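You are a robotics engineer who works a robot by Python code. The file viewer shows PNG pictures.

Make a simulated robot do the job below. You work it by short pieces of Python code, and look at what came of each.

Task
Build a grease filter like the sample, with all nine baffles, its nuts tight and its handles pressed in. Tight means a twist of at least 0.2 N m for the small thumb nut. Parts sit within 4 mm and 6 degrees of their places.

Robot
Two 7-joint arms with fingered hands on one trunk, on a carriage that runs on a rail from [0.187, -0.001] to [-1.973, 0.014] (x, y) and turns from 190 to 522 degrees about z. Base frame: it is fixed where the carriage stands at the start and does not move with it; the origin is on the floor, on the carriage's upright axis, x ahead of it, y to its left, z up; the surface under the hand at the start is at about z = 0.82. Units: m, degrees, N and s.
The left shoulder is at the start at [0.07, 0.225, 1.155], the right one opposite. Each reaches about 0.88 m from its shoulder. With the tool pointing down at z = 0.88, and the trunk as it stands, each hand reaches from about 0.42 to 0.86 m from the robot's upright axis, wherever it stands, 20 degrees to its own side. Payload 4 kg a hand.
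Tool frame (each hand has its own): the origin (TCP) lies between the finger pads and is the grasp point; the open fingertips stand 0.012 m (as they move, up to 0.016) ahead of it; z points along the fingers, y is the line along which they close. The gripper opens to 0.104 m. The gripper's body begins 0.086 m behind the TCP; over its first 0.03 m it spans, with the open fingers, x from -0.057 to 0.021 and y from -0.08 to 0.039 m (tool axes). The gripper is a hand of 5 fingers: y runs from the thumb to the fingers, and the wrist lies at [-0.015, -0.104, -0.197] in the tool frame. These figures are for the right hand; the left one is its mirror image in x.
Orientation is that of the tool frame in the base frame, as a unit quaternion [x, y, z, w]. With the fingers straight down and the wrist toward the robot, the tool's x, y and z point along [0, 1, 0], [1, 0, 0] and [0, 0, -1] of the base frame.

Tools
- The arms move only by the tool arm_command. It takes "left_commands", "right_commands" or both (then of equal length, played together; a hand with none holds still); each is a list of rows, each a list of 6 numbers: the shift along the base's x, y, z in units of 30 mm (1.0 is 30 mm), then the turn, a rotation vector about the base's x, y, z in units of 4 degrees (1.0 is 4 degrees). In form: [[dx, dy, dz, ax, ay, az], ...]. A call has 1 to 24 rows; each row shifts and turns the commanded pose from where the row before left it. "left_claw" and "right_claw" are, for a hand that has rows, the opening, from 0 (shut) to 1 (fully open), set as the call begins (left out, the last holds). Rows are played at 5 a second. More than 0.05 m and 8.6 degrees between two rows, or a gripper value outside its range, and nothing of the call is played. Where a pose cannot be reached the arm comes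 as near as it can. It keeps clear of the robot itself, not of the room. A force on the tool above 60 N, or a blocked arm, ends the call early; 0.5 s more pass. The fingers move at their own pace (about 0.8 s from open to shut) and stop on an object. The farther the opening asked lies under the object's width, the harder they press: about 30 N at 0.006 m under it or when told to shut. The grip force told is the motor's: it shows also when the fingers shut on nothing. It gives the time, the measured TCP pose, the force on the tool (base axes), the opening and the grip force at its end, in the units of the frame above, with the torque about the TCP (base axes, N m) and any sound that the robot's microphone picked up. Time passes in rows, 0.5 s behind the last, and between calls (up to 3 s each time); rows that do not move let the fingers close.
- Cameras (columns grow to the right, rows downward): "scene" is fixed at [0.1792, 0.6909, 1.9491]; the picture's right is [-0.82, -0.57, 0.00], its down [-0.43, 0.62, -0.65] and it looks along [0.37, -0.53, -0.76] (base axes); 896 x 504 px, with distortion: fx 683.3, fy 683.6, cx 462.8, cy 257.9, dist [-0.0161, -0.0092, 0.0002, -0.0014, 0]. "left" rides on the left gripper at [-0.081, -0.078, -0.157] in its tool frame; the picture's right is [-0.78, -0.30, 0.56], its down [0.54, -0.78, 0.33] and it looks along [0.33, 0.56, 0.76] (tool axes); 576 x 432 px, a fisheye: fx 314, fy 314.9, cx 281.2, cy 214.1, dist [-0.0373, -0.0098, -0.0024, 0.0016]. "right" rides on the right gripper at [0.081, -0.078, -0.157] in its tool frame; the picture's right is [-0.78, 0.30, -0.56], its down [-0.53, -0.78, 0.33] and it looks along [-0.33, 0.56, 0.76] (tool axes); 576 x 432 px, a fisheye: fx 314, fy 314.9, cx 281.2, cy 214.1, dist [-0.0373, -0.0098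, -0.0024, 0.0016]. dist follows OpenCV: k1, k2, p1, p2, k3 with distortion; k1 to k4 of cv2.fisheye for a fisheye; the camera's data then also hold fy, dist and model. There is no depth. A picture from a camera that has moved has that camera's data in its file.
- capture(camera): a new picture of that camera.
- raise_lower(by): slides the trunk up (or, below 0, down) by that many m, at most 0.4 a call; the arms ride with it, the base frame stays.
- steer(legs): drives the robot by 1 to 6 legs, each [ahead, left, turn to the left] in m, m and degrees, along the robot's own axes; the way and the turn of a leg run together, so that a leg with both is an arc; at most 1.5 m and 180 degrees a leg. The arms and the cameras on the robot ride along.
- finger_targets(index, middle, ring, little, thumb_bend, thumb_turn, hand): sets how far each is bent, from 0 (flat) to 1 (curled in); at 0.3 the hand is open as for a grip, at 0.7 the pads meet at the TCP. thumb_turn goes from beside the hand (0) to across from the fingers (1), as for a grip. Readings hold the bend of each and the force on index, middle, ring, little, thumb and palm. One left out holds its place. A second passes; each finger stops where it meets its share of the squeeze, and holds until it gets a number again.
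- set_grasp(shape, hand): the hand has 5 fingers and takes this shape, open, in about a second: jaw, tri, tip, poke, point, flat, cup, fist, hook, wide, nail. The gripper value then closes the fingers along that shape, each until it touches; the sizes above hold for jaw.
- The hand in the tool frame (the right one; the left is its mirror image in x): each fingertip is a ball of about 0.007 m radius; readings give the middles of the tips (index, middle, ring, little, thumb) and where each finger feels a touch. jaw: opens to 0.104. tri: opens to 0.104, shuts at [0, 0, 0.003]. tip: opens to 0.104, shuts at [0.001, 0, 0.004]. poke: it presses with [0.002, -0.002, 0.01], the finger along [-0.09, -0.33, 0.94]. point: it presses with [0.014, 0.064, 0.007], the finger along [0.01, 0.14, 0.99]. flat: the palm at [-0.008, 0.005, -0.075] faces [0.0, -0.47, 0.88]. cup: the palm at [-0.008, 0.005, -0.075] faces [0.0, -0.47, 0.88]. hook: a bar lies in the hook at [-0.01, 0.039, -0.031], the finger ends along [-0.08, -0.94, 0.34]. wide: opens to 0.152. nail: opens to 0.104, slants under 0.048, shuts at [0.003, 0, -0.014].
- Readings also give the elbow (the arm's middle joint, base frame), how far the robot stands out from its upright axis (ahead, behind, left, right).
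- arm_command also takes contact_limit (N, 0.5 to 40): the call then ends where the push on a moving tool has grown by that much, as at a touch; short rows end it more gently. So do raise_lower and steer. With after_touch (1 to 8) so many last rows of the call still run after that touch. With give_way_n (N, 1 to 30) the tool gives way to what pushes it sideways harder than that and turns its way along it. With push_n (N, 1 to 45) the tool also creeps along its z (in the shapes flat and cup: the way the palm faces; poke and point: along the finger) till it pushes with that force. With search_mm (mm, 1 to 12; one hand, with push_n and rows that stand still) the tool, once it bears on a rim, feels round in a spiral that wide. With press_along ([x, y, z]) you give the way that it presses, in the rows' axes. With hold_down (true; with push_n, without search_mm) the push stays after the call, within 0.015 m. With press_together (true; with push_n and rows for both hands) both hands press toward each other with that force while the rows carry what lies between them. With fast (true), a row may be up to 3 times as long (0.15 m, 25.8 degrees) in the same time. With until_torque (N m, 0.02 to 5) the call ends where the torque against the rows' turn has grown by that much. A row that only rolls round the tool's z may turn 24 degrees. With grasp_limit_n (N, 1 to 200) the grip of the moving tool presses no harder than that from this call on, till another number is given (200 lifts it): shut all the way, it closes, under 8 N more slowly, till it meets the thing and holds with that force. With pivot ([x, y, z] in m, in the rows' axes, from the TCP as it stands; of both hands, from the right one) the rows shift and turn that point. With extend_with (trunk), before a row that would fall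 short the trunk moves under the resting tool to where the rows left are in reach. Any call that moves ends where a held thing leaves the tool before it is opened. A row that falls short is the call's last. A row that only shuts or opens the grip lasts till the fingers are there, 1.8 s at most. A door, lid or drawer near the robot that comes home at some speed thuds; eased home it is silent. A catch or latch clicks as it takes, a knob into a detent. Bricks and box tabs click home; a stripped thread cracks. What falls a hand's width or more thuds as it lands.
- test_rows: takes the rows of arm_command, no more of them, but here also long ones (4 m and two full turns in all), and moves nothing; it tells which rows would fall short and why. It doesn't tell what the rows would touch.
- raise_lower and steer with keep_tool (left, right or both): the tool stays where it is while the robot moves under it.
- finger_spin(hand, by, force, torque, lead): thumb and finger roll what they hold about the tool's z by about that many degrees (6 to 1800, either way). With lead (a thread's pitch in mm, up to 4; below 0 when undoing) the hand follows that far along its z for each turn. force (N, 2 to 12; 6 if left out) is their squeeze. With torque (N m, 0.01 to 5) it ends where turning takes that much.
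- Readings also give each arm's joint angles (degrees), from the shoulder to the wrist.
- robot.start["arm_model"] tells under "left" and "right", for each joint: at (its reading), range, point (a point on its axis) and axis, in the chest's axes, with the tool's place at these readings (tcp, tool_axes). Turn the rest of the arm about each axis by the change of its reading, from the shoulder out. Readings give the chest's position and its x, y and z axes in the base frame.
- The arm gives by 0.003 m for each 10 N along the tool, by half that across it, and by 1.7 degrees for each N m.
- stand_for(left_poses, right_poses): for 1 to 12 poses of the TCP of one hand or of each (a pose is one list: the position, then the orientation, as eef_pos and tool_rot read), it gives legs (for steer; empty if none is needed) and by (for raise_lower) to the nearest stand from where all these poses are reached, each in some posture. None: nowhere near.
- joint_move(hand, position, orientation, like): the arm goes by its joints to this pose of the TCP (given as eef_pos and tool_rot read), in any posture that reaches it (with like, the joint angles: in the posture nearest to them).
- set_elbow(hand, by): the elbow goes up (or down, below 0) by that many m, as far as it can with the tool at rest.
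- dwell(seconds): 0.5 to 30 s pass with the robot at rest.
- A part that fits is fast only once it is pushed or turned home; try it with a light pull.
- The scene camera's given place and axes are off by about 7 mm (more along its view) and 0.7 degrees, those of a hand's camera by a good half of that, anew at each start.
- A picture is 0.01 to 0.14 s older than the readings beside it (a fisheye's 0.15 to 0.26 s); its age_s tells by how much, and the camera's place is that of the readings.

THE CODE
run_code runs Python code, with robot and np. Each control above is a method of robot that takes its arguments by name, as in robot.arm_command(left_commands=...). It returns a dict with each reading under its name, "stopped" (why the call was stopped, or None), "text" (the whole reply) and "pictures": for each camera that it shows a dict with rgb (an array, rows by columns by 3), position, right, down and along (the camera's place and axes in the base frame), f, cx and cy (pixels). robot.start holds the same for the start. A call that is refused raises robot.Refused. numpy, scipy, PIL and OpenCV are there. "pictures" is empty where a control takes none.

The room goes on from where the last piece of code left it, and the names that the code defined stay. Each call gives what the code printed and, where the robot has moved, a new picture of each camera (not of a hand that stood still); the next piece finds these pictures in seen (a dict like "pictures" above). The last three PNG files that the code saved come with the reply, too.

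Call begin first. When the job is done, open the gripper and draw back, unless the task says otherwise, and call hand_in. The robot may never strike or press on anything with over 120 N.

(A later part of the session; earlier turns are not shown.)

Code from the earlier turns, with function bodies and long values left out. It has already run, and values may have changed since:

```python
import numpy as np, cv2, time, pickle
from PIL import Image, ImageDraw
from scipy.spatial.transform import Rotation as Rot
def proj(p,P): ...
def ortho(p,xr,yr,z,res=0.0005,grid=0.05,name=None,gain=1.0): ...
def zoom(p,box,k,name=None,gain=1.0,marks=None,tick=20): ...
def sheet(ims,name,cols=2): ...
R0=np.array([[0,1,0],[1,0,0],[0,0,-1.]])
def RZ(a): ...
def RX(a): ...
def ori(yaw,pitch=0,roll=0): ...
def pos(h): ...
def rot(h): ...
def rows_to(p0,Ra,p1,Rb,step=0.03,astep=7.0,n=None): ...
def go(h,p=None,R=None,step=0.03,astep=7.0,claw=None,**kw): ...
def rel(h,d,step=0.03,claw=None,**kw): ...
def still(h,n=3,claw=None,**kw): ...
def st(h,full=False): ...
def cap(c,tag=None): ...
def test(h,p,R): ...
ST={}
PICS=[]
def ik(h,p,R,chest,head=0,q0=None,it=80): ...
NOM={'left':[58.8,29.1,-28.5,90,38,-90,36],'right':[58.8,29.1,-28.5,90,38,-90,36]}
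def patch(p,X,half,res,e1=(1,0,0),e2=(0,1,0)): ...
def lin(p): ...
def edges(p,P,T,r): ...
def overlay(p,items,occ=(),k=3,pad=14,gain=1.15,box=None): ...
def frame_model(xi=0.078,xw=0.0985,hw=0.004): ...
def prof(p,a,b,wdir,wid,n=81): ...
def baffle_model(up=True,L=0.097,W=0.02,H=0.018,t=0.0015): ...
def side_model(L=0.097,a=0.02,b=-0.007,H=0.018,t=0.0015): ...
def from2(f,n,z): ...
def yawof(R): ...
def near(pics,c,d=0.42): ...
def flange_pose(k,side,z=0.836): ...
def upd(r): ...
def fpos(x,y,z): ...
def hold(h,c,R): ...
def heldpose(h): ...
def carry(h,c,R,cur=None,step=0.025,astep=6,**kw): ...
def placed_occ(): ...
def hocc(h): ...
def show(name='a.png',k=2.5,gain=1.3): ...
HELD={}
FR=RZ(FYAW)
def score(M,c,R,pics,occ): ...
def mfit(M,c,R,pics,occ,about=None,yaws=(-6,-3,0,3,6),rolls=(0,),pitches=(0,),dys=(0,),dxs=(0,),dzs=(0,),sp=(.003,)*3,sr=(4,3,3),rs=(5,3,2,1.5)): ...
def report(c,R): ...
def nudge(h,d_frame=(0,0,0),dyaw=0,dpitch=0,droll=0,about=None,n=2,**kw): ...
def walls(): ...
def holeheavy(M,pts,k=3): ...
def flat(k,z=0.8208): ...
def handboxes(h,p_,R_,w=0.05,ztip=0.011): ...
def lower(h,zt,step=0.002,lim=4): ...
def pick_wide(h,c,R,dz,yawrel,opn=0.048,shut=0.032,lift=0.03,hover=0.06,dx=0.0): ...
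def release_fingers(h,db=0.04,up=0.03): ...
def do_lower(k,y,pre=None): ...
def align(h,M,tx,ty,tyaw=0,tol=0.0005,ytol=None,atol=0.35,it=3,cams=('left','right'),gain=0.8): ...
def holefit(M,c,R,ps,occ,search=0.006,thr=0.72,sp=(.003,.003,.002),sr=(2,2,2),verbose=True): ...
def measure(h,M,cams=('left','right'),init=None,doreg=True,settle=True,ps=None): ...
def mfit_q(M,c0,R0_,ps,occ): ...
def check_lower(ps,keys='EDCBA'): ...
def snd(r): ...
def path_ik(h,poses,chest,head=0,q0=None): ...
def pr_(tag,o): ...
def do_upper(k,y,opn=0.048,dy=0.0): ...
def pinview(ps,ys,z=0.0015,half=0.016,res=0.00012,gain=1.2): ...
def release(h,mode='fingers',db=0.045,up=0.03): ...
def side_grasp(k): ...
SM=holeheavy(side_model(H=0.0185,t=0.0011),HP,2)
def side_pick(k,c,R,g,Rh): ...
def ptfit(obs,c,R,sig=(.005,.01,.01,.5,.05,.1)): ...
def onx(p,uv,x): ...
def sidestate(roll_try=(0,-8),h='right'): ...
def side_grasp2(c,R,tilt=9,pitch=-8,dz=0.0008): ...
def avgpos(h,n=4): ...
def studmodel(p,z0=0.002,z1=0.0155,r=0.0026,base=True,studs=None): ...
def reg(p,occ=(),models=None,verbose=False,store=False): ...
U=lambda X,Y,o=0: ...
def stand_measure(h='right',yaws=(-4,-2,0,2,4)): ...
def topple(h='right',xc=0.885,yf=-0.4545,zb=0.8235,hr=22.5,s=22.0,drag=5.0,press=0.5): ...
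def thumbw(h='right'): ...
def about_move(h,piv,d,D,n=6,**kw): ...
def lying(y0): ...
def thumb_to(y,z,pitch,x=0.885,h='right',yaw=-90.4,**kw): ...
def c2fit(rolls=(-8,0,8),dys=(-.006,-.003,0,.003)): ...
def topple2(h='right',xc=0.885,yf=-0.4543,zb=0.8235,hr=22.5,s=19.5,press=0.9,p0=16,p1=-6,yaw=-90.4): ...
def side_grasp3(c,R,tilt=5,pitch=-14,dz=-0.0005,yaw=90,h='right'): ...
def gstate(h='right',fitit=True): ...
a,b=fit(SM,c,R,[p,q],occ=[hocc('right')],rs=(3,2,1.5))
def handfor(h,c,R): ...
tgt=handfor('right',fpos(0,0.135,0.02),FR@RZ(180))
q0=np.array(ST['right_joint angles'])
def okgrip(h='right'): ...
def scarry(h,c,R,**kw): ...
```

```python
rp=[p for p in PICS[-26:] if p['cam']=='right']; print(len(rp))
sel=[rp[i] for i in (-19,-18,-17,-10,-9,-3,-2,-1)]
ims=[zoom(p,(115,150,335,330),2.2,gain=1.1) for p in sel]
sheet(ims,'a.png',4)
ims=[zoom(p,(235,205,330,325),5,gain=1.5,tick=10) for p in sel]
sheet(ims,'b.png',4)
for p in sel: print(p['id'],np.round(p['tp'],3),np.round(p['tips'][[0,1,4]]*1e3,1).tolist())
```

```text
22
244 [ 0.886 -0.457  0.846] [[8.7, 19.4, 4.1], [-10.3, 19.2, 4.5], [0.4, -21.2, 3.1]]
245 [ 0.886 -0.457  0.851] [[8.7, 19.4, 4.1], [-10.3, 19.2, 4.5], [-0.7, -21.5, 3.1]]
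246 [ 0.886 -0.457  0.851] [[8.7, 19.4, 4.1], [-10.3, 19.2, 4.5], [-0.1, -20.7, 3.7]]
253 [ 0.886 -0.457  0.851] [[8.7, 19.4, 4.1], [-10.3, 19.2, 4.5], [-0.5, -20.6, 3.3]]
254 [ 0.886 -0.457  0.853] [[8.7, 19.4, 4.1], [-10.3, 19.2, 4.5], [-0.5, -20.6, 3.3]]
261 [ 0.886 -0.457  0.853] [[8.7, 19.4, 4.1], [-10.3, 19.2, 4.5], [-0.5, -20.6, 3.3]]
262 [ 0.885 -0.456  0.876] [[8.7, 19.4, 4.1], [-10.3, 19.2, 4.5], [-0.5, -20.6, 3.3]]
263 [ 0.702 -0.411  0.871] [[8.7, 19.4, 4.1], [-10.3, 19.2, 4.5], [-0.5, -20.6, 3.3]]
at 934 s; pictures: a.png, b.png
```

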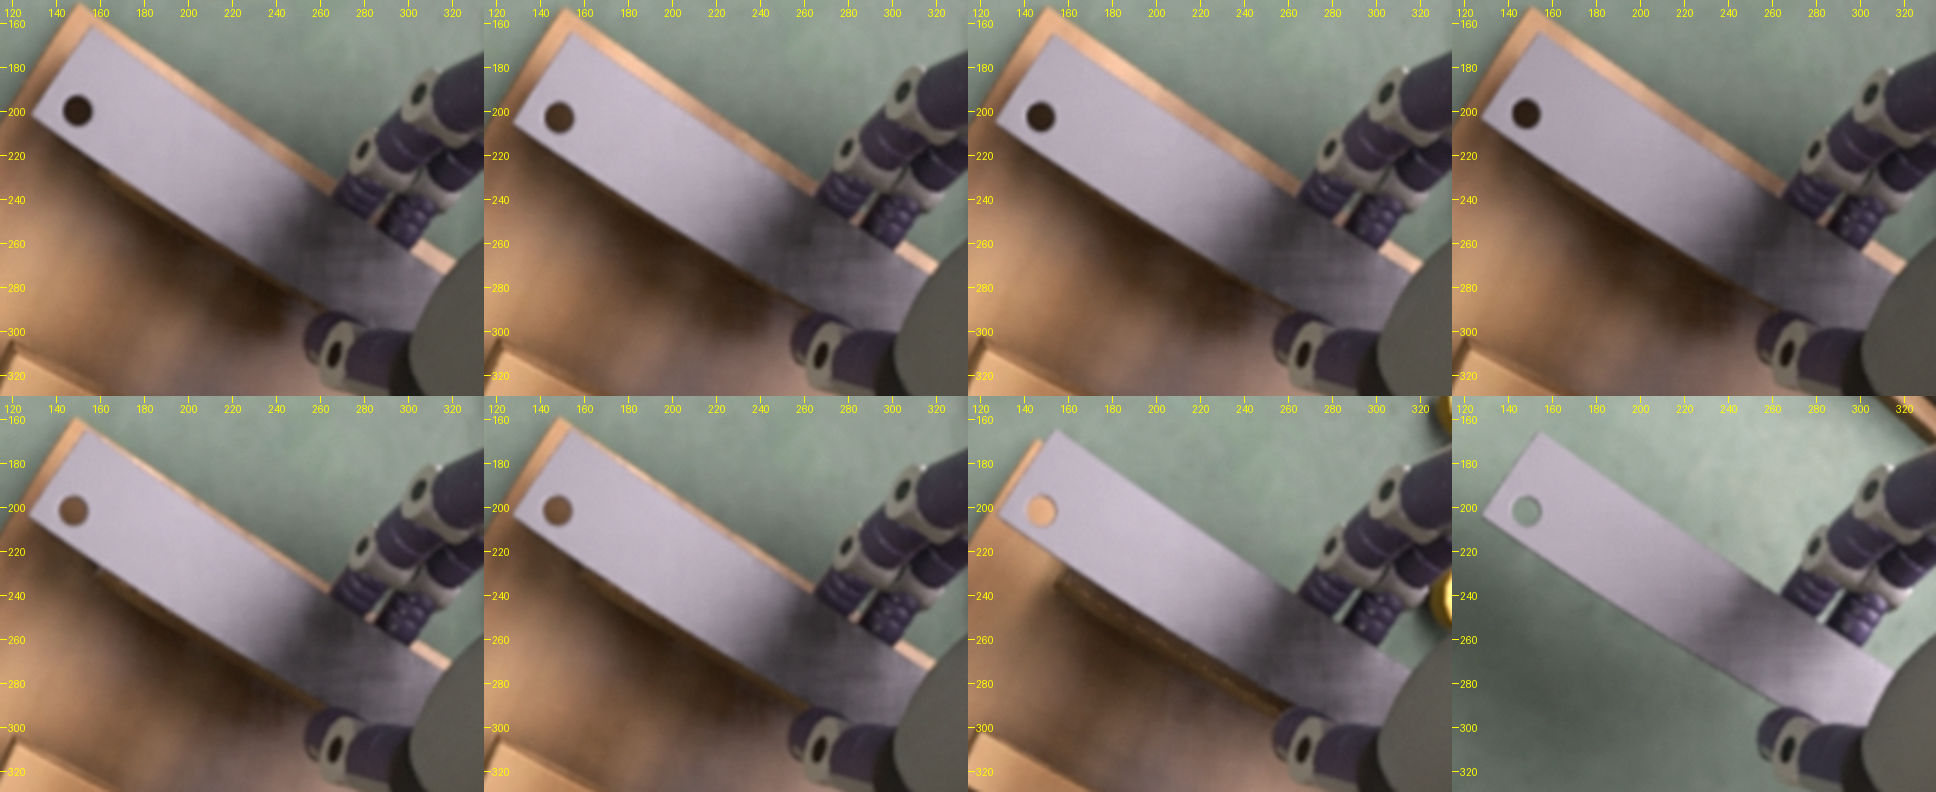

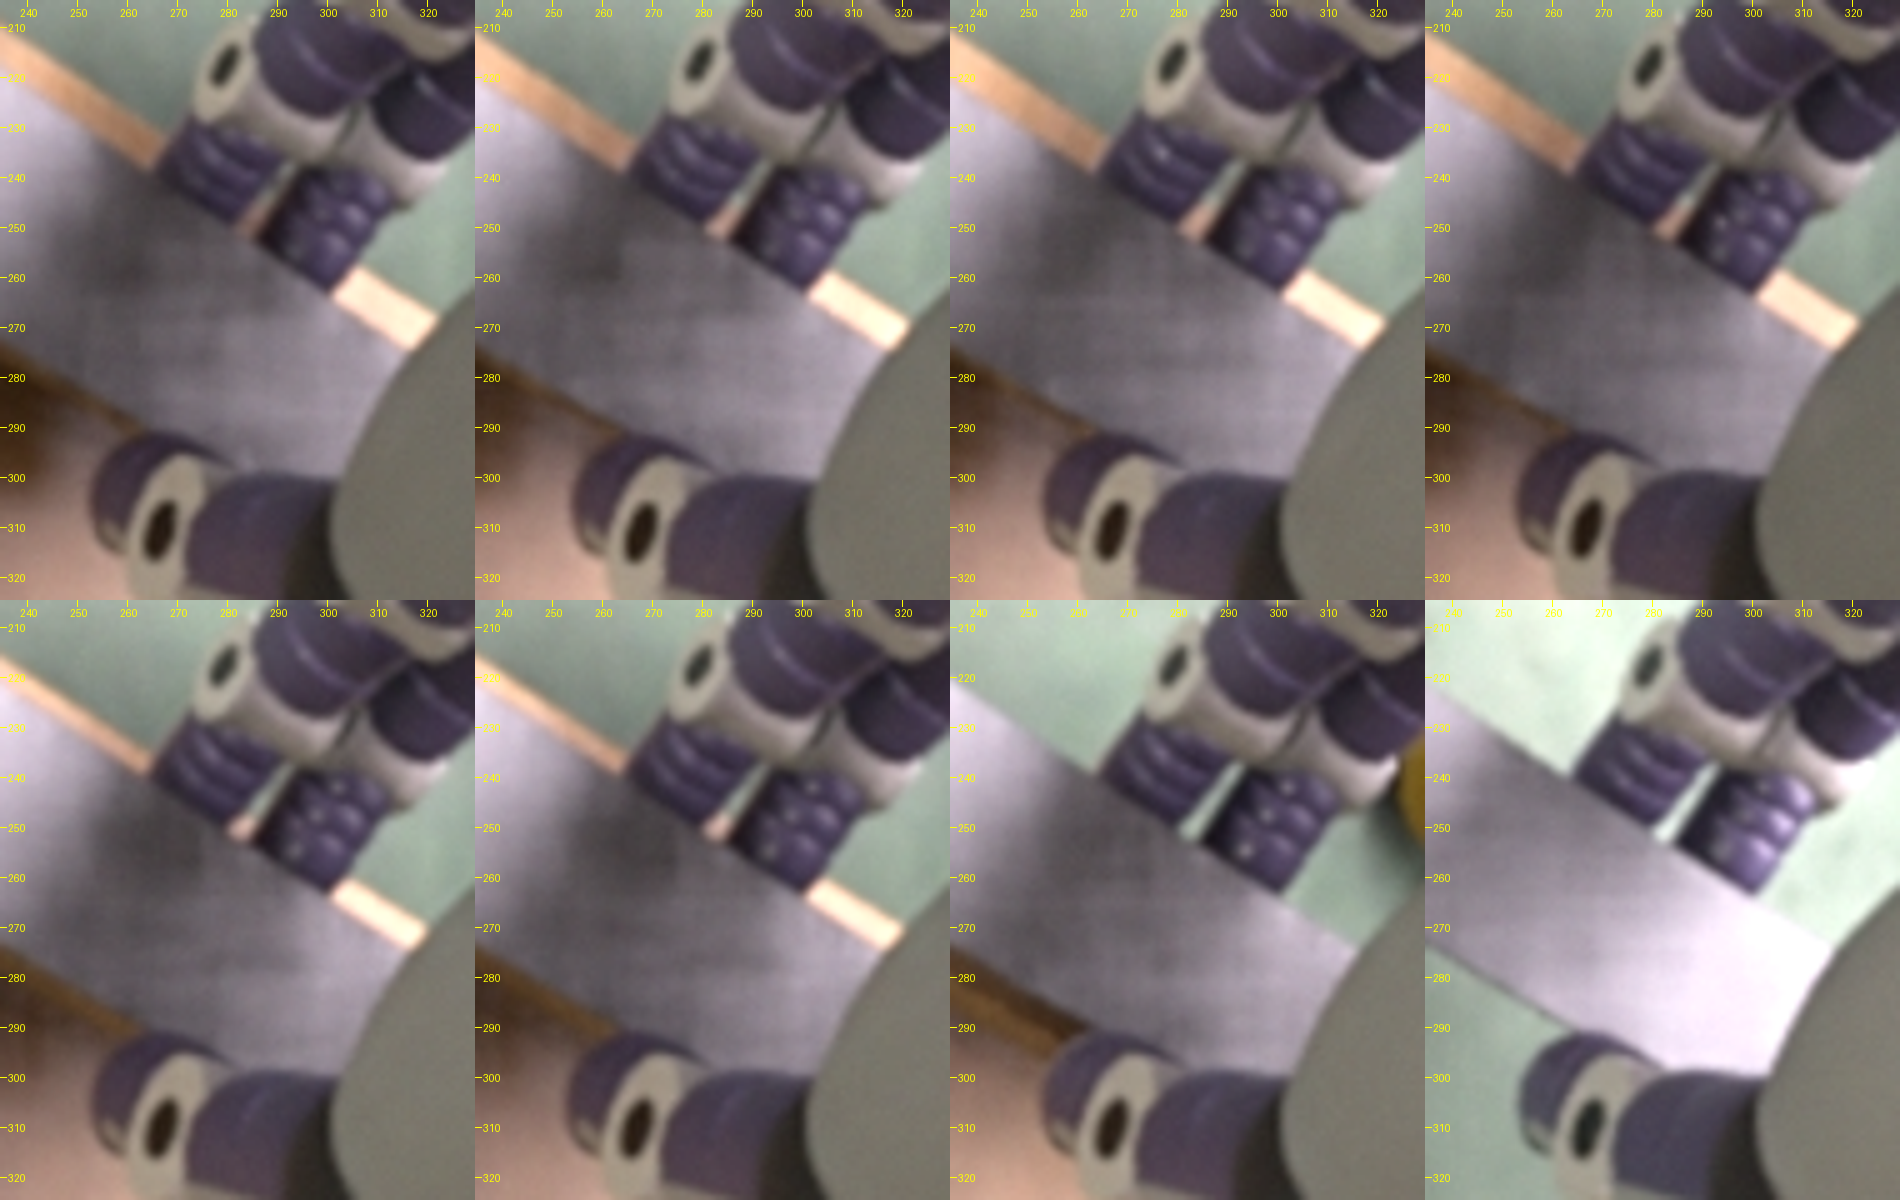

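```python
for p in PICS[150:226]:
    if p['cam']=='right':
        M=p['tR']@R0.T; e=Rot.from_matrix(M).as_euler('ZYX',degrees=True)
        print(p['id'],np.round(p['tp'],3),np.round([e[0],-e[1],e[2]]),np.round(p['tips'][[0,1,4]]*1e3,1).tolist())
```

```text
151 [ 0.654 -0.034  0.852] [90. -0. -0.] [[7.5, 24.8, 3.6], [-8.4, 23.7, 4.6], [0.6, -24.8, 2.2]]
153 [ 0.654 -0.034  0.933] [90. -0. -0.] [[9.6, 31.9, 3.0], [-8.4, 31.4, 4.1], [-0.8, -33.2, 3.3]]
154 [ 0.801 -0.55   0.93 ] [-0. 25. -0.] [[8.7, 57.2, 2.8], [-9.3, 59.3, 3.5], [-0.1, -58.9, 0.4]]
155 [ 0.878 -0.596  0.94 ] [20. 10.  0.] [[8.7, 57.2, 2.8], [-9.3, 59.3, 3.5], [-0.1, -58.9, 0.4]]
156 [ 0.882 -0.404  0.951] [-55.   5.  -0.] [[8.7, 57.2, 2.8], [-9.3, 59.3, 3.5], [-0.1, -58.9, 0.4]]
157 [ 0.882 -0.525  0.869] [-90.  12.  -0.] [[8.0, 26.2, 4.1], [-8.8, 24.4, 4.3], [0.3, -26.1, 2.1]]
158 [ 0.88  -0.524  0.849] [-90.  12.  -0.] [[8.7, 16.6, 3.7], [-8.1, 16.6, 4.3], [0.2, -16.7, 2.9]]
160 [ 0.88  -0.524  0.849] [-90.  12.  -0.] [[8.7, 16.6, 3.7], [-8.1, 16.6, 4.3], [0.2, -16.7, 2.9]]
161 [ 0.88  -0.524  0.85 ] [-90.  12.  -0.] [[8.7, 16.6, 3.7], [-9.4, 17.3, 4.0], [0.2, -16.7, 2.9]]
162 [ 0.88  -0.523  0.851] [-90.  12.  -0.] [[8.7, 16.6, 3.7], [-9.4, 17.3, 4.0], [0.2, -16.7, 2.9]]
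163 [ 0.88  -0.521  0.852] [-90.  12.  -0.] [[7.8, 16.7, 4.4], [-7.9, 16.5, 3.7], [0.2, -16.7, 2.9]]
164 [ 0.88  -0.521  0.854] [-90.  12.  -0.] [[8.7, 16.1, 3.1], [-9.5, 15.0, 4.4], [0.4, -18.4, 2.3]]
166 [ 0.88  -0.52   0.853] [-90.  12.  -0.] [[9.2, 16.7, 2.3], [-8.6, 17.3, 3.0], [0.4, -18.4, 2.3]]
167 [ 0.88  -0.52   0.854] [-90.  12.  -0.] [[8.9, 17.7, 4.4], [-8.0, 17.0, 3.8], [-0.2, -17.6, 3.2]]
168 [ 0.88  -0.52   0.854] [-90.  12.  -0.] [[8.9, 17.7, 4.4], [-8.0, 17.0, 3.8], [-0.2, -17.6, 3.2]]
169 [ 0.88  -0.52   0.855] [-90.  12.  -0.] [[8.9, 17.7, 4.4], [-8.0, 17.0, 3.8], [-0.2, -17.6, 3.2]]
171 [ 0.879 -0.519  0.927] [-90.  12.  -0.] [[8.9, 56.1, 4.3], [-8.5, 58.3, 4.8], [-0.3, -59.1, 1.8]]
172 [ 0.738 -0.569  0.932] [-0. 40.  1.] [[8.9, 56.1, 4.3], [-8.5, 58.3, 4.8], [-0.3, -59.1, 1.8]]
173 [ 0.881 -0.408  0.919] [ 88. -12.  -9.] [[8.2, 24.8, 4.5], [-9.1, 25.2, 4.6], [-0.4, -25.1, 3.0]]
174 [ 0.863 -0.479  0.918] [ 88. -12.  -9.] [[8.2, 24.8, 4.5], [-9.1, 25.2, 4.6], [-0.4, -25.1, 3.0]]
175 [ 0.882 -0.459  0.881] [ 88. -12.  -9.] [[8.2, 24.8, 4.5], [-9.1, 25.2, 4.6], [-0.4, -25.1, 3.0]]
176 [ 0.883 -0.408  0.881] [ 88. -12.  -9.] [[8.2, 24.8, 4.5], [-9.1, 25.2, 4.6], [-0.4, -25.1, 3.0]]
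177 [ 0.882 -0.418  0.899] [ 88. -12.  -9.] [[8.2, 24.8, 4.5], [-9.1, 25.2, 4.6], [-0.4, -25.1, 3.0]]
178 [ 0.883 -0.458  0.848] [ 89. -12.  -9.] [[7.9, 20.0, 4.2], [-7.9, 19.6, 4.9], [0.1, -20.2, 3.4]]
179 [ 0.883 -0.455  0.881] [ 88. -12.  -9.] [[8.2, 19.4, 3.8], [-8.7, 19.4, 3.7], [0.1, -20.3, 3.1]]
182 [ 0.656 -0.244  0.878] [90. -4. -9.] [[8.3, 16.4, 3.8], [-8.8, 16.7, 3.7], [-1.0, -18.5, 2.4]]
184 [ 0.655 -0.244  0.879] [90.  3. -9.] [[8.3, 16.4, 3.8], [-8.8, 16.7, 3.7], [-1.0, -18.5, 2.4]]
186 [ 0.657 -0.242  0.879] [90.  3. -9.] [[8.3, 16.4, 3.8], [-8.8, 16.7, 3.7], [-1.0, -18.5, 2.4]]
188 [ 0.662 -0.242  0.879] [90.  3. -9.] [[8.3, 16.4, 3.8], [-8.8, 16.7, 3.7], [-1.0, -18.5, 2.4]]
190 [ 0.66  -0.241  0.88 ] [89. 11. -9.] [[8.3, 16.4, 3.8], [-8.8, 16.7, 3.7], [-1.0, -18.5, 2.4]]
191 [ 0.7   -0.341  0.951] [60. -0.  0.] [[8.9, 58.3, 3.1], [-8.5, 58.6, 4.6], [0.1, -59.1, 2.5]]
192 [ 0.699 -0.298  0.939] [ 9.  0. -0.] [[8.9, 58.3, 3.1], [-8.5, 58.6, 4.6], [0.1, -59.1, 2.5]]
194 [ 0.802 -0.539  0.94 ] [ 0. 25.  0.] [[8.9, 58.3, 3.1], [-8.5, 58.6, 4.6], [0.1, -59.1, 2.5]]
195 [ 0.861 -0.438  0.961] [-30.  10.   0.] [[8.9, 58.3, 3.1], [-8.5, 58.6, 4.6], [0.1, -59.1, 2.5]]
196 [ 0.883 -0.521  0.892] [-87.   0.  -0.] [[8.6, 16.4, 4.2], [-8.0, 17.6, 4.6], [-0.5, -18.7, 2.8]]
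197 [ 0.886 -0.438  0.878] [-90.  -0.  -0.] [[8.5, 1.7, 3.6], [-9.2, 3.3, 4.3], [-0.1, -9.3, 3.0]]
198 [ 0.886 -0.438  0.878] [-90.  -0.  -0.] [[8.5, 1.7, 3.6], [-9.2, 3.3, 4.3], [-0.1, -9.3, 3.0]]
200 [ 0.888 -0.434  0.878] [-95.   0.  -0.] [[10.1, 1.8, 3.4], [-9.2, 3.3, 4.3], [1.3, -9.0, 3.3]]
202 [ 0.886 -0.434  0.865] [-95.   0.  -0.] [[9.3, 3.0, 4.1], [-9.2, 3.3, 4.3], [0.6, -7.9, 2.7]]
204 [ 0.886 -0.439  0.85 ] [-94.   0.  -0.] [[9.3, 3.0, 4.1], [-9.2, 3.3, 4.3], [0.6, -7.9, 2.7]]
206 [ 0.885 -0.438  0.877] [-94.   0.  -0.] [[9.3, 3.0, 4.1], [-9.2, 3.3, 4.3], [-0.5, -19.9, 3.6]]
208 [ 0.884 -0.515  0.868] [-90.  10.  -0.] [[9.6, 58.1, 2.7], [-8.0, 59.0, 4.0], [0.1, -59.9, 0.2]]
209 [ 0.884 -0.521  0.867] [-90.  10.  -0.] [[9.6, 58.1, 2.7], [-8.0, 59.0, 4.0], [-0.1, -55.5, 1.4]]
210 [ 0.884 -0.525  0.865] [-90.  10.   0.] [[9.6, 58.1, 2.7], [-8.0, 59.0, 4.0], [0.3, -56.8, 1.6]]
211 [ 0.883 -0.519  0.844] [-90. -12.   0.] [[9.6, 58.1, 2.7], [-8.0, 59.0, 4.0], [1.3, -55.0, 1.5]]
212 [ 0.884 -0.522  0.842] [-90. -12.  -0.] [[9.6, 58.1, 2.7], [-8.0, 59.0, 4.0], [-0.2, -55.6, 0.3]]
213 [ 0.884 -0.527  0.844] [-90. -12.  -0.] [[9.6, 58.1, 2.7], [-8.0, 59.0, 4.0], [0.7, -55.6, 1.1]]
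214 [ 0.884 -0.527  0.844] [-90. -12.  -0.] [[9.6, 58.1, 2.7], [-8.0, 59.0, 4.0], [0.7, -55.6, 1.1]]
216 [ 0.884 -0.527  0.844] [-90. -12.  -0.] [[9.6, 58.1, 2.7], [-8.0, 59.0, 4.0], [0.7, -55.6, 1.1]]
218 [ 0.885 -0.492  0.848] [-91.  10.  -0.] [[9.6, 58.1, 2.7], [-8.0, 59.0, 4.0], [-0.5, -60.0, 0.7]]
220 [ 0.884 -0.515  0.846] [-90. -18.  -0.] [[9.6, 58.1, 2.7], [-7.7, 58.7, 3.0], [-0.3, -58.4, 1.2]]
222 [ 0.884 -0.515  0.866] [-91. -18.  -0.] [[9.6, 82.7, -12.0], [-11.4, 97.5, -11.6], [-2.2, -77.4, -7.4]]
224 [ 0.884 -0.515  0.866] [-91. -18.  -0.] [[9.6, 82.7, -12.0], [-11.4, 97.5, -11.6], [-2.2, -77.4, -7.4]]
225 [ 0.886 -0.535  0.839] [-90.  -6.  -0.] [[9.7, 91.0, -19.1], [-11.5, 99.6, -13.1], [-0.6, -74.7, -6.2]]
at 934 s; pictures: none, as the robot has not moved
```

```python
rel('right',[0,0,0.06],step=0.015); still('right',2)
p=cap('right'); zoom(p,(0,0,288,432),2.2,'a.png',gain=1.2)
qr=np.array(ST['right_joint angles']); print(qr)
for h,sg,yy in(('right',-1,-0.253),('left',1,0.021)):
  for cz in (1.09,1.155,1.25):
    for cx in (0.184,0.1,0.0):
        row=[]
        for hd in (-40,-20,0,20,40):
            y0=-0.38 if h=='right' else 0.15
            poses=[(np.array([0.66,y0,0.88]),ori(sg*y)) for y in (0,30,60,90)]+[(np.array([0.66,y0,0.88]),ori(sg*90,-pt)) for pt in(20,40,60,75)]+[(np.array([0.655,yy,0.868]),ori(sg*90,-75))]
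            o=path_ik(h,poses,(cx,0,cz),hd,NOM[h]); ms=[int(x[2]) if x[1]<0.002 else -1 for x in o]
            row.append('%3d/%3d'%(min(ms),ms[-1]))
        print(h,cz,cx,row)
```

```text
[  6.5 142.7 -47.7 120.1 131.1 -13.4   3.4]
right 1.09 0.184 [' 17/ 30', ' 17/ 36', '  9/ 39', ' -1/ 23', ' -1/ 11']
right 1.09 0.1 [' -1/ -1', ' 18/ 31', ' 13/ 37', ' 12/ 35', ' -1/ 13']
right 1.09 0.0 [' -1/ -1', ' -1/ -1', ' 12/ 28', ' 10/ 35', ' -1/ 17']
right 1.155 0.184 [' 19/ 30', ' 17/ 39', ' 11/ 43', '  2/ 28', ' -1/ 15']
right 1.155 0.1 [' -1/ -1', ' 19/ 33', ' 15/ 39', ' 20/ 31', ' -1/ 18']
right 1.155 0.0 [' -1/ -1', ' -1/ -1', ' -1/ -1', ' 14/ 37', '  5/ 23']
right 1.25 0.184 [' -1/ -1', ' 16/ 41', ' 13/ 49', ' 10/ 19', ' 15/ 25']
right 1.25 0.1 [' -1/ -1', ' -1/ -1', ' 16/ 42', ' 15/ 19', '  9/ 15']
right 1.25 0.0 [' -1/ -1', ' -1/ -1', ' -1/ -1', ' 17/ 38', '  5/ 17']
left 1.09 0.184 [' -1/  5', ' -1/ 15', '  6/ 23', ' 16/ 33', ' -1/ 15']
left 1.09 0.1 [' -1/ 21', '  8/ 31', ' 16/ 34', ' 10/ 31', ' -1/ -1']
left 1.09 0.0 [' 16/ 42', ' 10/ 43', ' 12/ 42', ' -1/  7', ' -1/ -1']
left 1.155 0.184 [' -1/ 10', ' -1/ 19', '  1/ 27', ' 15/ 37', ' -1/ 14']
left 1.155 0.1 ['  1/ 25', '  6/ 35', ' 15/ 38', ' 10/ 30', ' -1/ -1']
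left 1.155 0.0 [' 17/ 38', ' 12/ 47', ' 14/ 44', ' -1/ -1', ' -1/ -1']
left 1.25 0.184 [' -1/ 12', ' -1/ 28', '  1/ 39', ' 13/ 37', ' -1/ 11']
left 1.25 0.1 ['  3/ 18', '  6/ 42', ' 14/ 48', ' 10/ 26', ' -1/ -1']
left 1.25 0.0 ['  9/ 34', ' 15/ 53', ' 14/ 40', ' -1/ -1', ' -1/ -1']
at 938 s; pictures: scene, right, a.png
```

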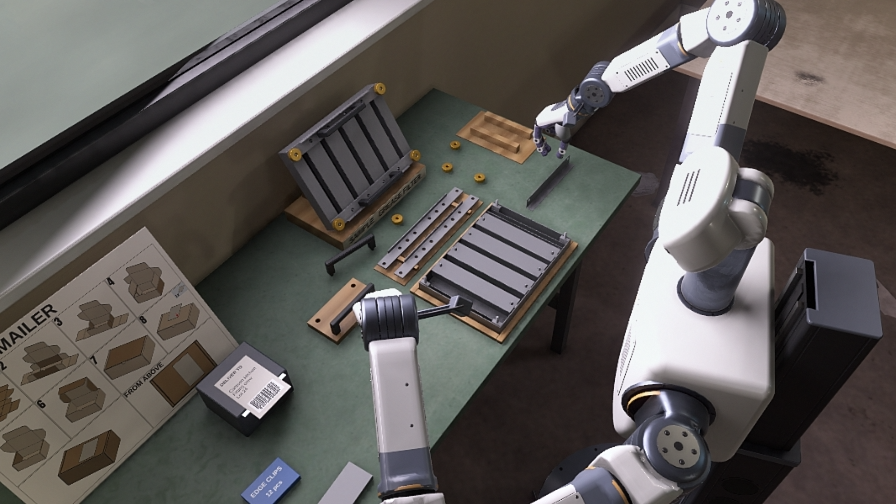

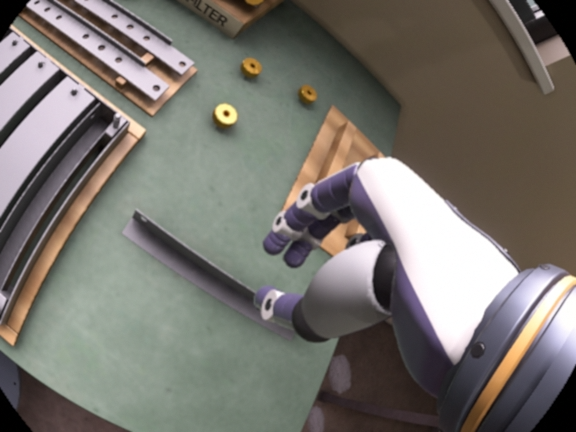

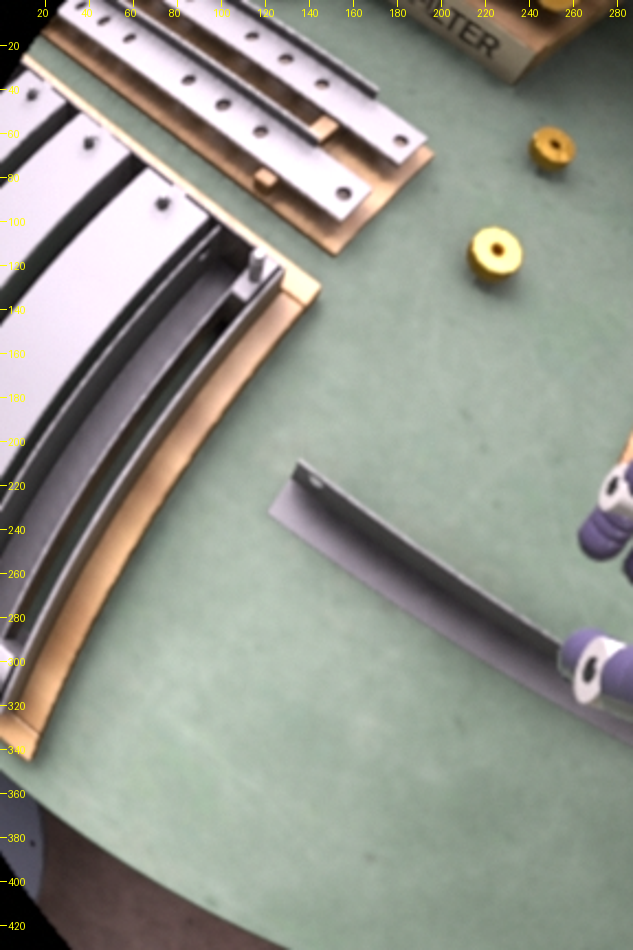

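```python
upd(robot.raise_lower(by=0.065)); print(ST['chest position'])
def drive(x,hd,**kw):
    x0,y0,h0=ST['robot x, y, heading']; d=RZ(h0).T@np.array([x-x0,-0.007*(x-x0),0])
    r=upd(robot.steer(legs=[[float(d[0]),float(d[1]),float(hd-h0)]],**kw)); print(r['stopped'],ST['robot x, y, heading'],ST['chest position']); return r
drive(0.10,0); st('right',True); st('left',True)
ch=np.array(ST['chest position'])
for yaw in (0,-45,-90):
    pr_(str(yaw),ik('right',np.array([0.68,-0.40,0.95]),ori(yaw),ch,0,NOM['right']))
```

```text
[0.1842, -0.0014, 1.1567]
None [0.1067, -0.0014, 0.1] [0.1018, -0.0011, 1.1577]
right pos [ 0.4574 -0.54    0.9908] ypr [-16.9  -6.   -1.4] F [-0.6, 0.2, -0.2] T [-0.02, 0.02, -0.02] w 0.0188 gf 0.1 ff [0.1, 0.0, 0.0, 0.0, 0.1, 0.0]
   j [6.8, 142.3, -47.7, 120.2, 129.3, -13.6, 5.0] elbow [0.154, -0.4459, 1.4163] chest [0.1018, -0.0011, 1.1577] 
   tips [[0.0086, 0.017, 0.0038], [-0.0081, 0.0165, 0.0041], [-0.0248, -0.0075, -0.0544], [-0.0361, -0.0081, -0.0616], [0.0008, -0.0163, 0.003]] [0.62, 0.62, 0.95, 0.96, 0.63, 1.0]
left pos [0.5928 0.1031 1.0959] ypr [-58.1   0.    0.1] F [-1.4, 0.2, 0.9] T [0.01, -0.05, -0.01] w 0.0946 gf 0.1 ff [0.0, 0.0, 0.0, 0.0, 0.0, 0.1]
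   j [100.9, 49.6, -79.2, 112.0, 99.6, -68.1, 7.1] elbow [0.3996, 0.4715, 1.2071] chest [0.1018, -0.0011, 1.1577] 
   tips [[-0.0085, 0.058, 0.0025], [0.0081, 0.0587, 0.0043], [0.0247, -0.0073, -0.055], [0.0358, -0.0079, -0.0621], [-0.001, -0.0606, 0.0011]] [0.31, 0.3, 0.95, 0.96, 0.34, 0.97]
   0 [ 43.  65. -31. 102.  59. -74.  25.] err 0.000 m 41 [ 0.29 -0.53  1.06]
   -45 [ 73.  63. -70. 104.  47. -91.  81.] err 0.000 m 24 [ 0.34 -0.52  1.11]
   -90 [ 104.   49. -113.   89.   71. -101.  128.] err 0.000 m 14 [ 0.4  -0.47  1.21]
at 944 s; pictures: scene, right, left
```

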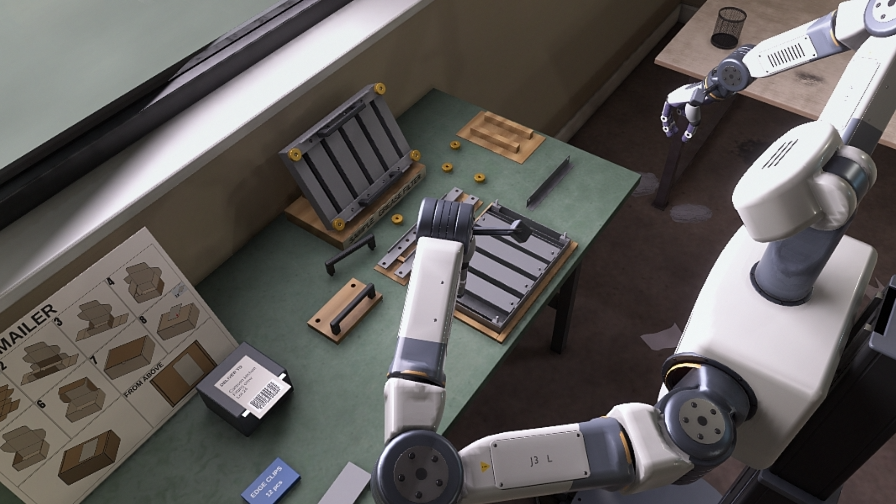

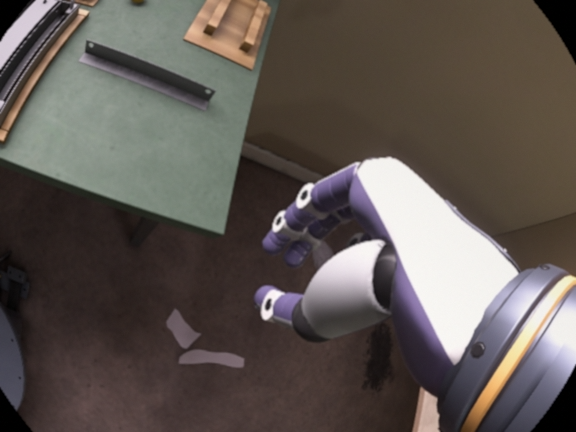

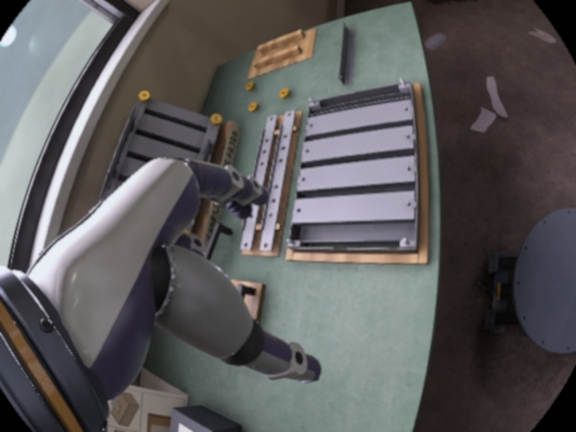

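```python
def jm(h,p,R,like=None):
    if like is None: like=ik(h,np.array(p),R,np.array(ST['chest position']),ST['robot x, y, heading'][2],NOM[h])[0]
    r=upd(robot.joint_move(hand=h,position=[float(v) for v in p],orientation=[float(v) for v in Rot.from_matrix(R).as_quat()],like=[float(v) for v in like])); print(r['stopped']); st(h,True); return r
go('left',[0.62,0.22,1.05],ori(-40))
jm('right',[0.66,-0.42,0.98],ori(0))
def testpath(h,poses,astep=7,step=0.03):
    rows=[]; p,R=pos(h),rot(h)
    for a,b in poses: rows+=rows_to(p,R,a,b,n=max(1,24//len(poses))); p,R=np.array(a),b
    return robot.test_rows(**{h+'_commands':[[float(v) for v in x] for x in rows]})['text']
print(testpath('right',[([0.66,-0.40,0.92],ori(-90)),([0.66,-0.40,0.90],ori(-90,-75)),([0.655,-0.253,0.868],ori(-90,-75))])[:900])
```

```text
None
right pos [ 0.6601 -0.4198  0.9794] ypr [ 0.  -0.3  0. ] F [0.4, 0.2, -0.5] T [-0.01, 0.02, 0.03] w 0.0188 gf 0.1 ff [0.1, 0.0, 0.0, 0.1, 0.0, 0.1]
   j [42.2, 69.5, -27.6, 104.2, 64.1, -75.4, 23.6] elbow [0.2722, -0.5415, 1.0774] chest [0.1026, -0.0006, 1.1593] 
   tips [[0.0086, 0.017, 0.0038], [-0.0081, 0.0165, 0.0041], [-0.0248, -0.0075, -0.0544], [-0.0361, -0.0081, -0.0616], [0.0008, -0.0163, 0.003]] [0.62, 0.62, 0.95, 0.96, 0.63, 1.0]
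every row is in reach
right fingertips at the last pose, as now bent (base frame): [[0.664, -0.253, 0.851], [0.646, -0.253, 0.851], [0.63, -0.304, 0.891], [0.619, -0.311, 0.893], [0.655, -0.245, 0.884]]
at 950 s; pictures: scene, right, left
```

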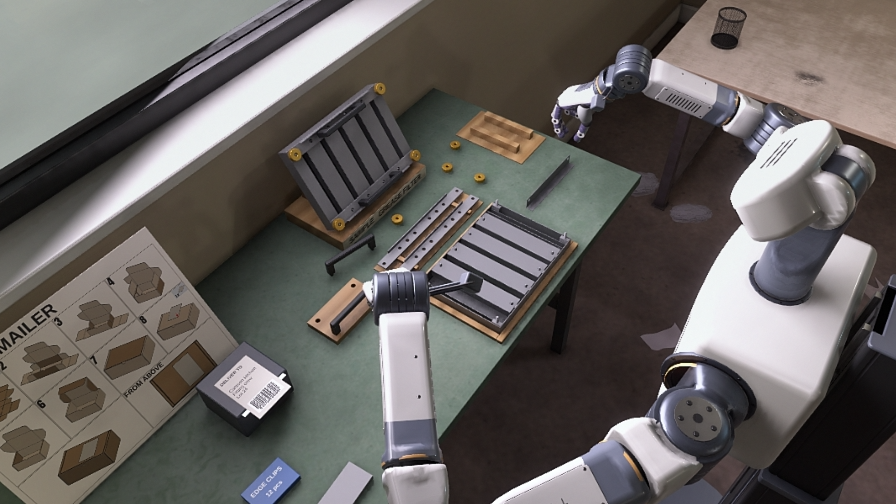

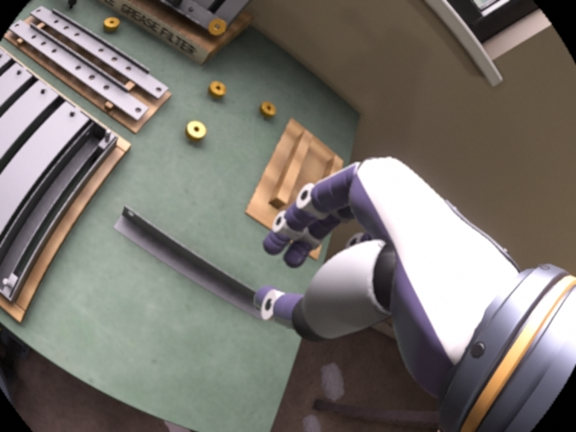

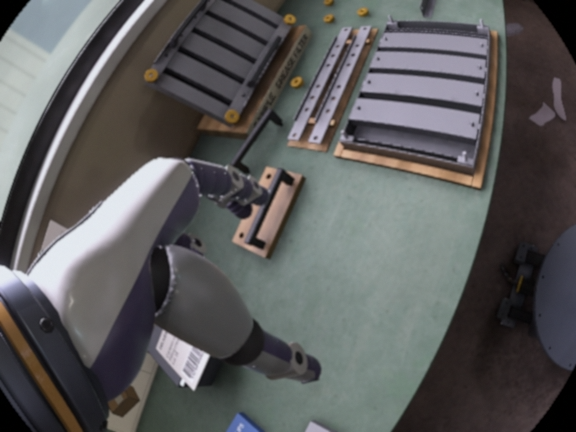

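```python
go('left',[0.64,0.16,1.03],ori(-60,10)); still('left',2); pl=cap('left'); cp=pl['position']; print(cp,pl['along'])
P=np.array([0.60,-0.07,1.05]); ex=(cp-P-[0,0,0.02]); ex/=np.linalg.norm(ex); ey=np.array([1,0,0.]); ey-=ex*(ey@ex); ey/=np.linalg.norm(ey); Rv=np.stack([ex,ey,np.cross(ex,ey)],1); print(Rv,proj(pl,P))
print(test('right',P,Rv)[:200])
```

```text
[0.51547736 0.20609544 1.16551332] [ 0.62090571 -0.42550058 -0.65835048]
[[-0.2779154   0.96060555  0.        ]
 [ 0.90781798  0.26264328  0.32693274]
 [ 0.3140534   0.09085964 -0.94504761]] [346.50909276  21.39246142]
every row is in reach
right fingertips at the last pose, as now bent (base frame): [[0.614, -0.057, 1.051], [0.619, -0.073, 1.046], [0.599, -0.114, 1.094], [0.602, -0.126, 1.097], [0.584, -0.074, 1.04
at 954 s; pictures: scene, left
```

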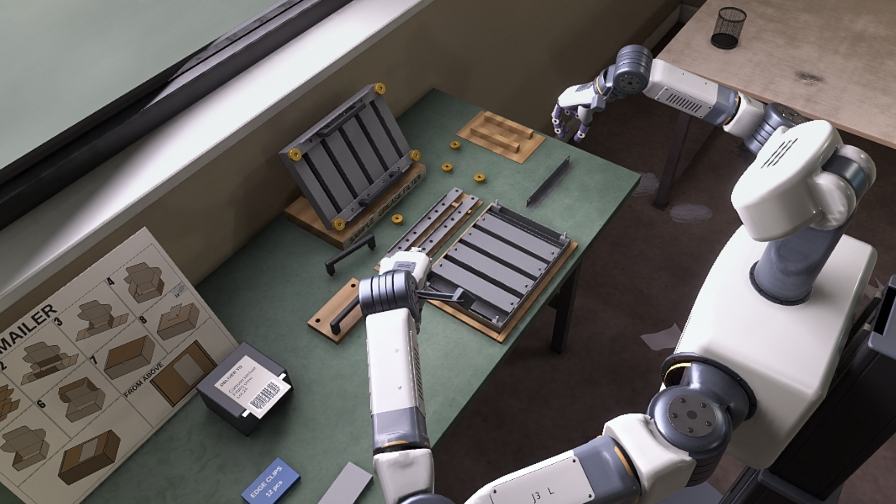

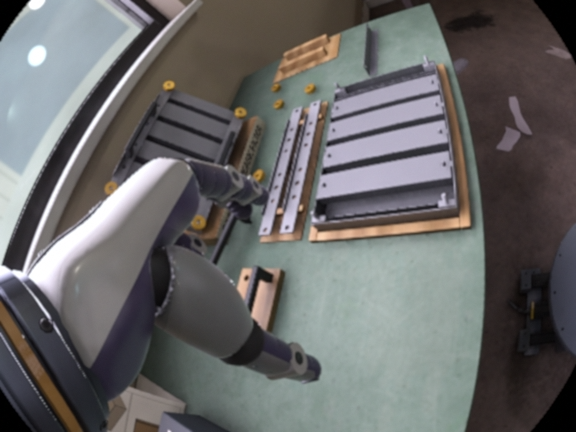

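```python
P=np.array([0.56,0.03,1.0]); ex=(cp-P-[0,0.01,0.015]); ex/=np.linalg.norm(ex); ey=np.array([1,0,0.]); ey-=ex*(ey@ex); ey/=np.linalg.norm(ey); Rv=np.stack([ex,ey,np.cross(ex,ey)],1); print(proj(pl,P))
t=test('right',P,Rv); print(t[:100])
def handside(pl,h='right',x=0.004,half=0.06,res=0.00025):
    X=pos(h)+rot(h)@np.array([x,0,-0.035]); im,_=patch(pl,X,half,res,e1=rot(h)[:,2],e2=rot(h)[:,1])
    I=Image.fromarray(np.clip(im*1.3,0,255).astype(np.uint8)); D=ImageDraw.Draw(I)
    f=lambda y,z:((y+half)/res,(z+0.035+half)/res)
    for y in np.arange(-0.05,0.051,0.01):
        for z in np.arange(-0.09,0.021,0.01):
            u,v=f(y,z); D.ellipse([u-1,v-1,u+1,v+1],fill=(255,255,0) if abs(y)>1e-6 and abs(z)>1e-6 else (255,0,0))
    for i in(0,4):
        u,v=f(*ST[h+'_fingertips'][i][1:]); D.ellipse([u-2,v-2,u+2,v+2],fill=(0,255,0))
    return I
if 'every row' in t:
    go('right',P,Rv); ims=[]
    for shp in('tri','nail','tip'):
        upd(robot.set_grasp(shape=shp,hand='right'))
        for w in(0.027,0.001):
            still('right',6,claw=w/0.104,grasp_limit_n=4); ims.append(handside(cap('left'))); print(shp,w,ST['right_fingertips'][0],ST['right_fingertips'][4])
    upd(robot.set_grasp(shape='tri',hand='right'))
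    sheet([ims[i] for i in(0,2,4,1,3,5)],'a.png',3)
```

```text
[415.07667211 116.15095971]
every row is in reach
right fingertips at the last pose, as now bent (base frame): [[0.575, 0.04, 1.
tri 0.027 [0.0087, 0.0208, 0.0042] [-0.0008, -0.0215, 0.0027]
tri 0.001 [0.0083, 0.0014, 0.0038] [0.0002, -0.0073, 0.0023]
nail 0.027 [0.0017, 0.0216, -0.0133] [0.002, -0.0223, -0.0149]
nail 0.001 [0.0047, 0.0042, -0.0139] [0.0021, -0.0076, -0.0144]
tip 0.027 [0.0002, 0.0202, 0.004] [0.0005, -0.0219, 0.0016]
tip 0.001 [0.0018, 0.0041, 0.0039] [-0.0003, -0.0072, 0.0035]
at 981 s; pictures: scene, right, a.png
```

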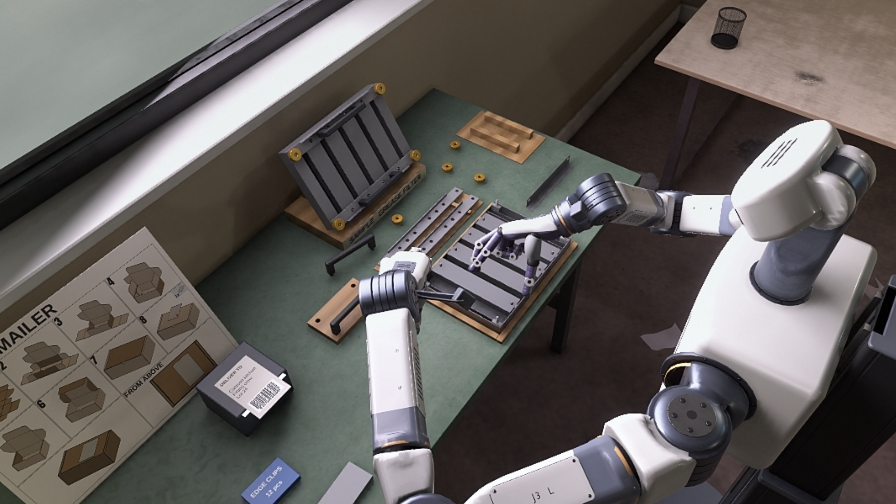

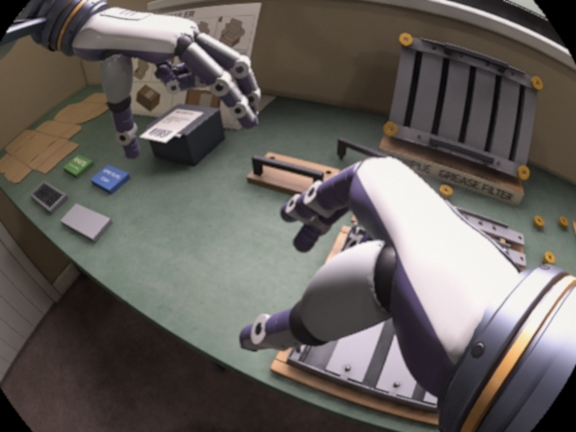

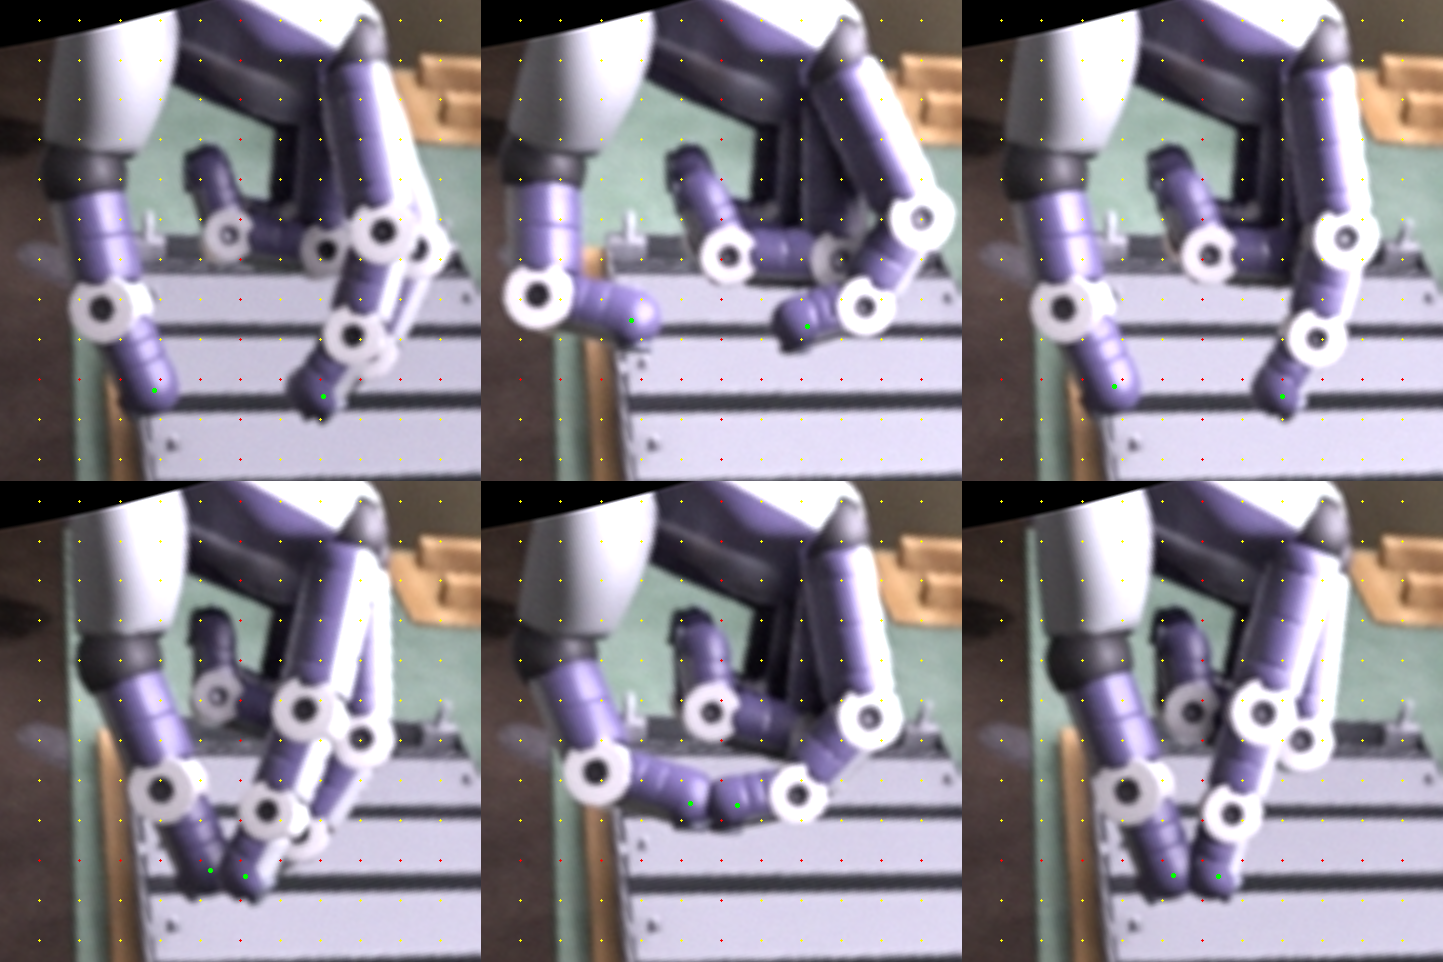

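```python
go('left',[0.62,0.30,1.08],ori(-40))
go('right',[0.69,-0.39,0.92],ori(0),claw=0.02/0.104); still('right',2)
def standfit(c,yaw,hs=('right',),z0=0.821,dys=(-.004,0,.004),dxs=(-.004,0,.004),yaws=(-3,0,3),name='a.png'):
    ps=[cap(k) for k in hs]+[cap('scene')]; occ=[hocc('left'),hocc('right')]
    a,b=mfit(SM,np.r_[c[:2],z0+0.020],RZ(yaw)@RX(-90),ps,occ,yaws=yaws,dys=dys,dxs=dxs,sp=(.004,.004,.0007),sr=(1,1,4))
    sheet([overlay(p,[(SM,a,b)],occ=occ,k=2.5 if p['cam']!='scene' else 7,gain=1.3) for p in ps],name,len(ps)); return a,b
p=cap('right'); ortho(p,(0.62,0.76),(-0.52,-0.27),0.848,res=0.0003,grid=0.02,name='b.png',gain=1.2)
a,b=standfit(np.array([0.697,-0.40]),-90,dys=(-.008,0,.008),dxs=(-.005,0,.005))
```

```text
fit c [ 0.6926 -0.4064  0.8406] ypr [-92.05  -0.29 -89.55] n 192 inl 0.76 sd [0.42 1.59 0.68] [0.93 0.81 0.48]
at 989 s; pictures: scene, right, left, b.png, a.png
```

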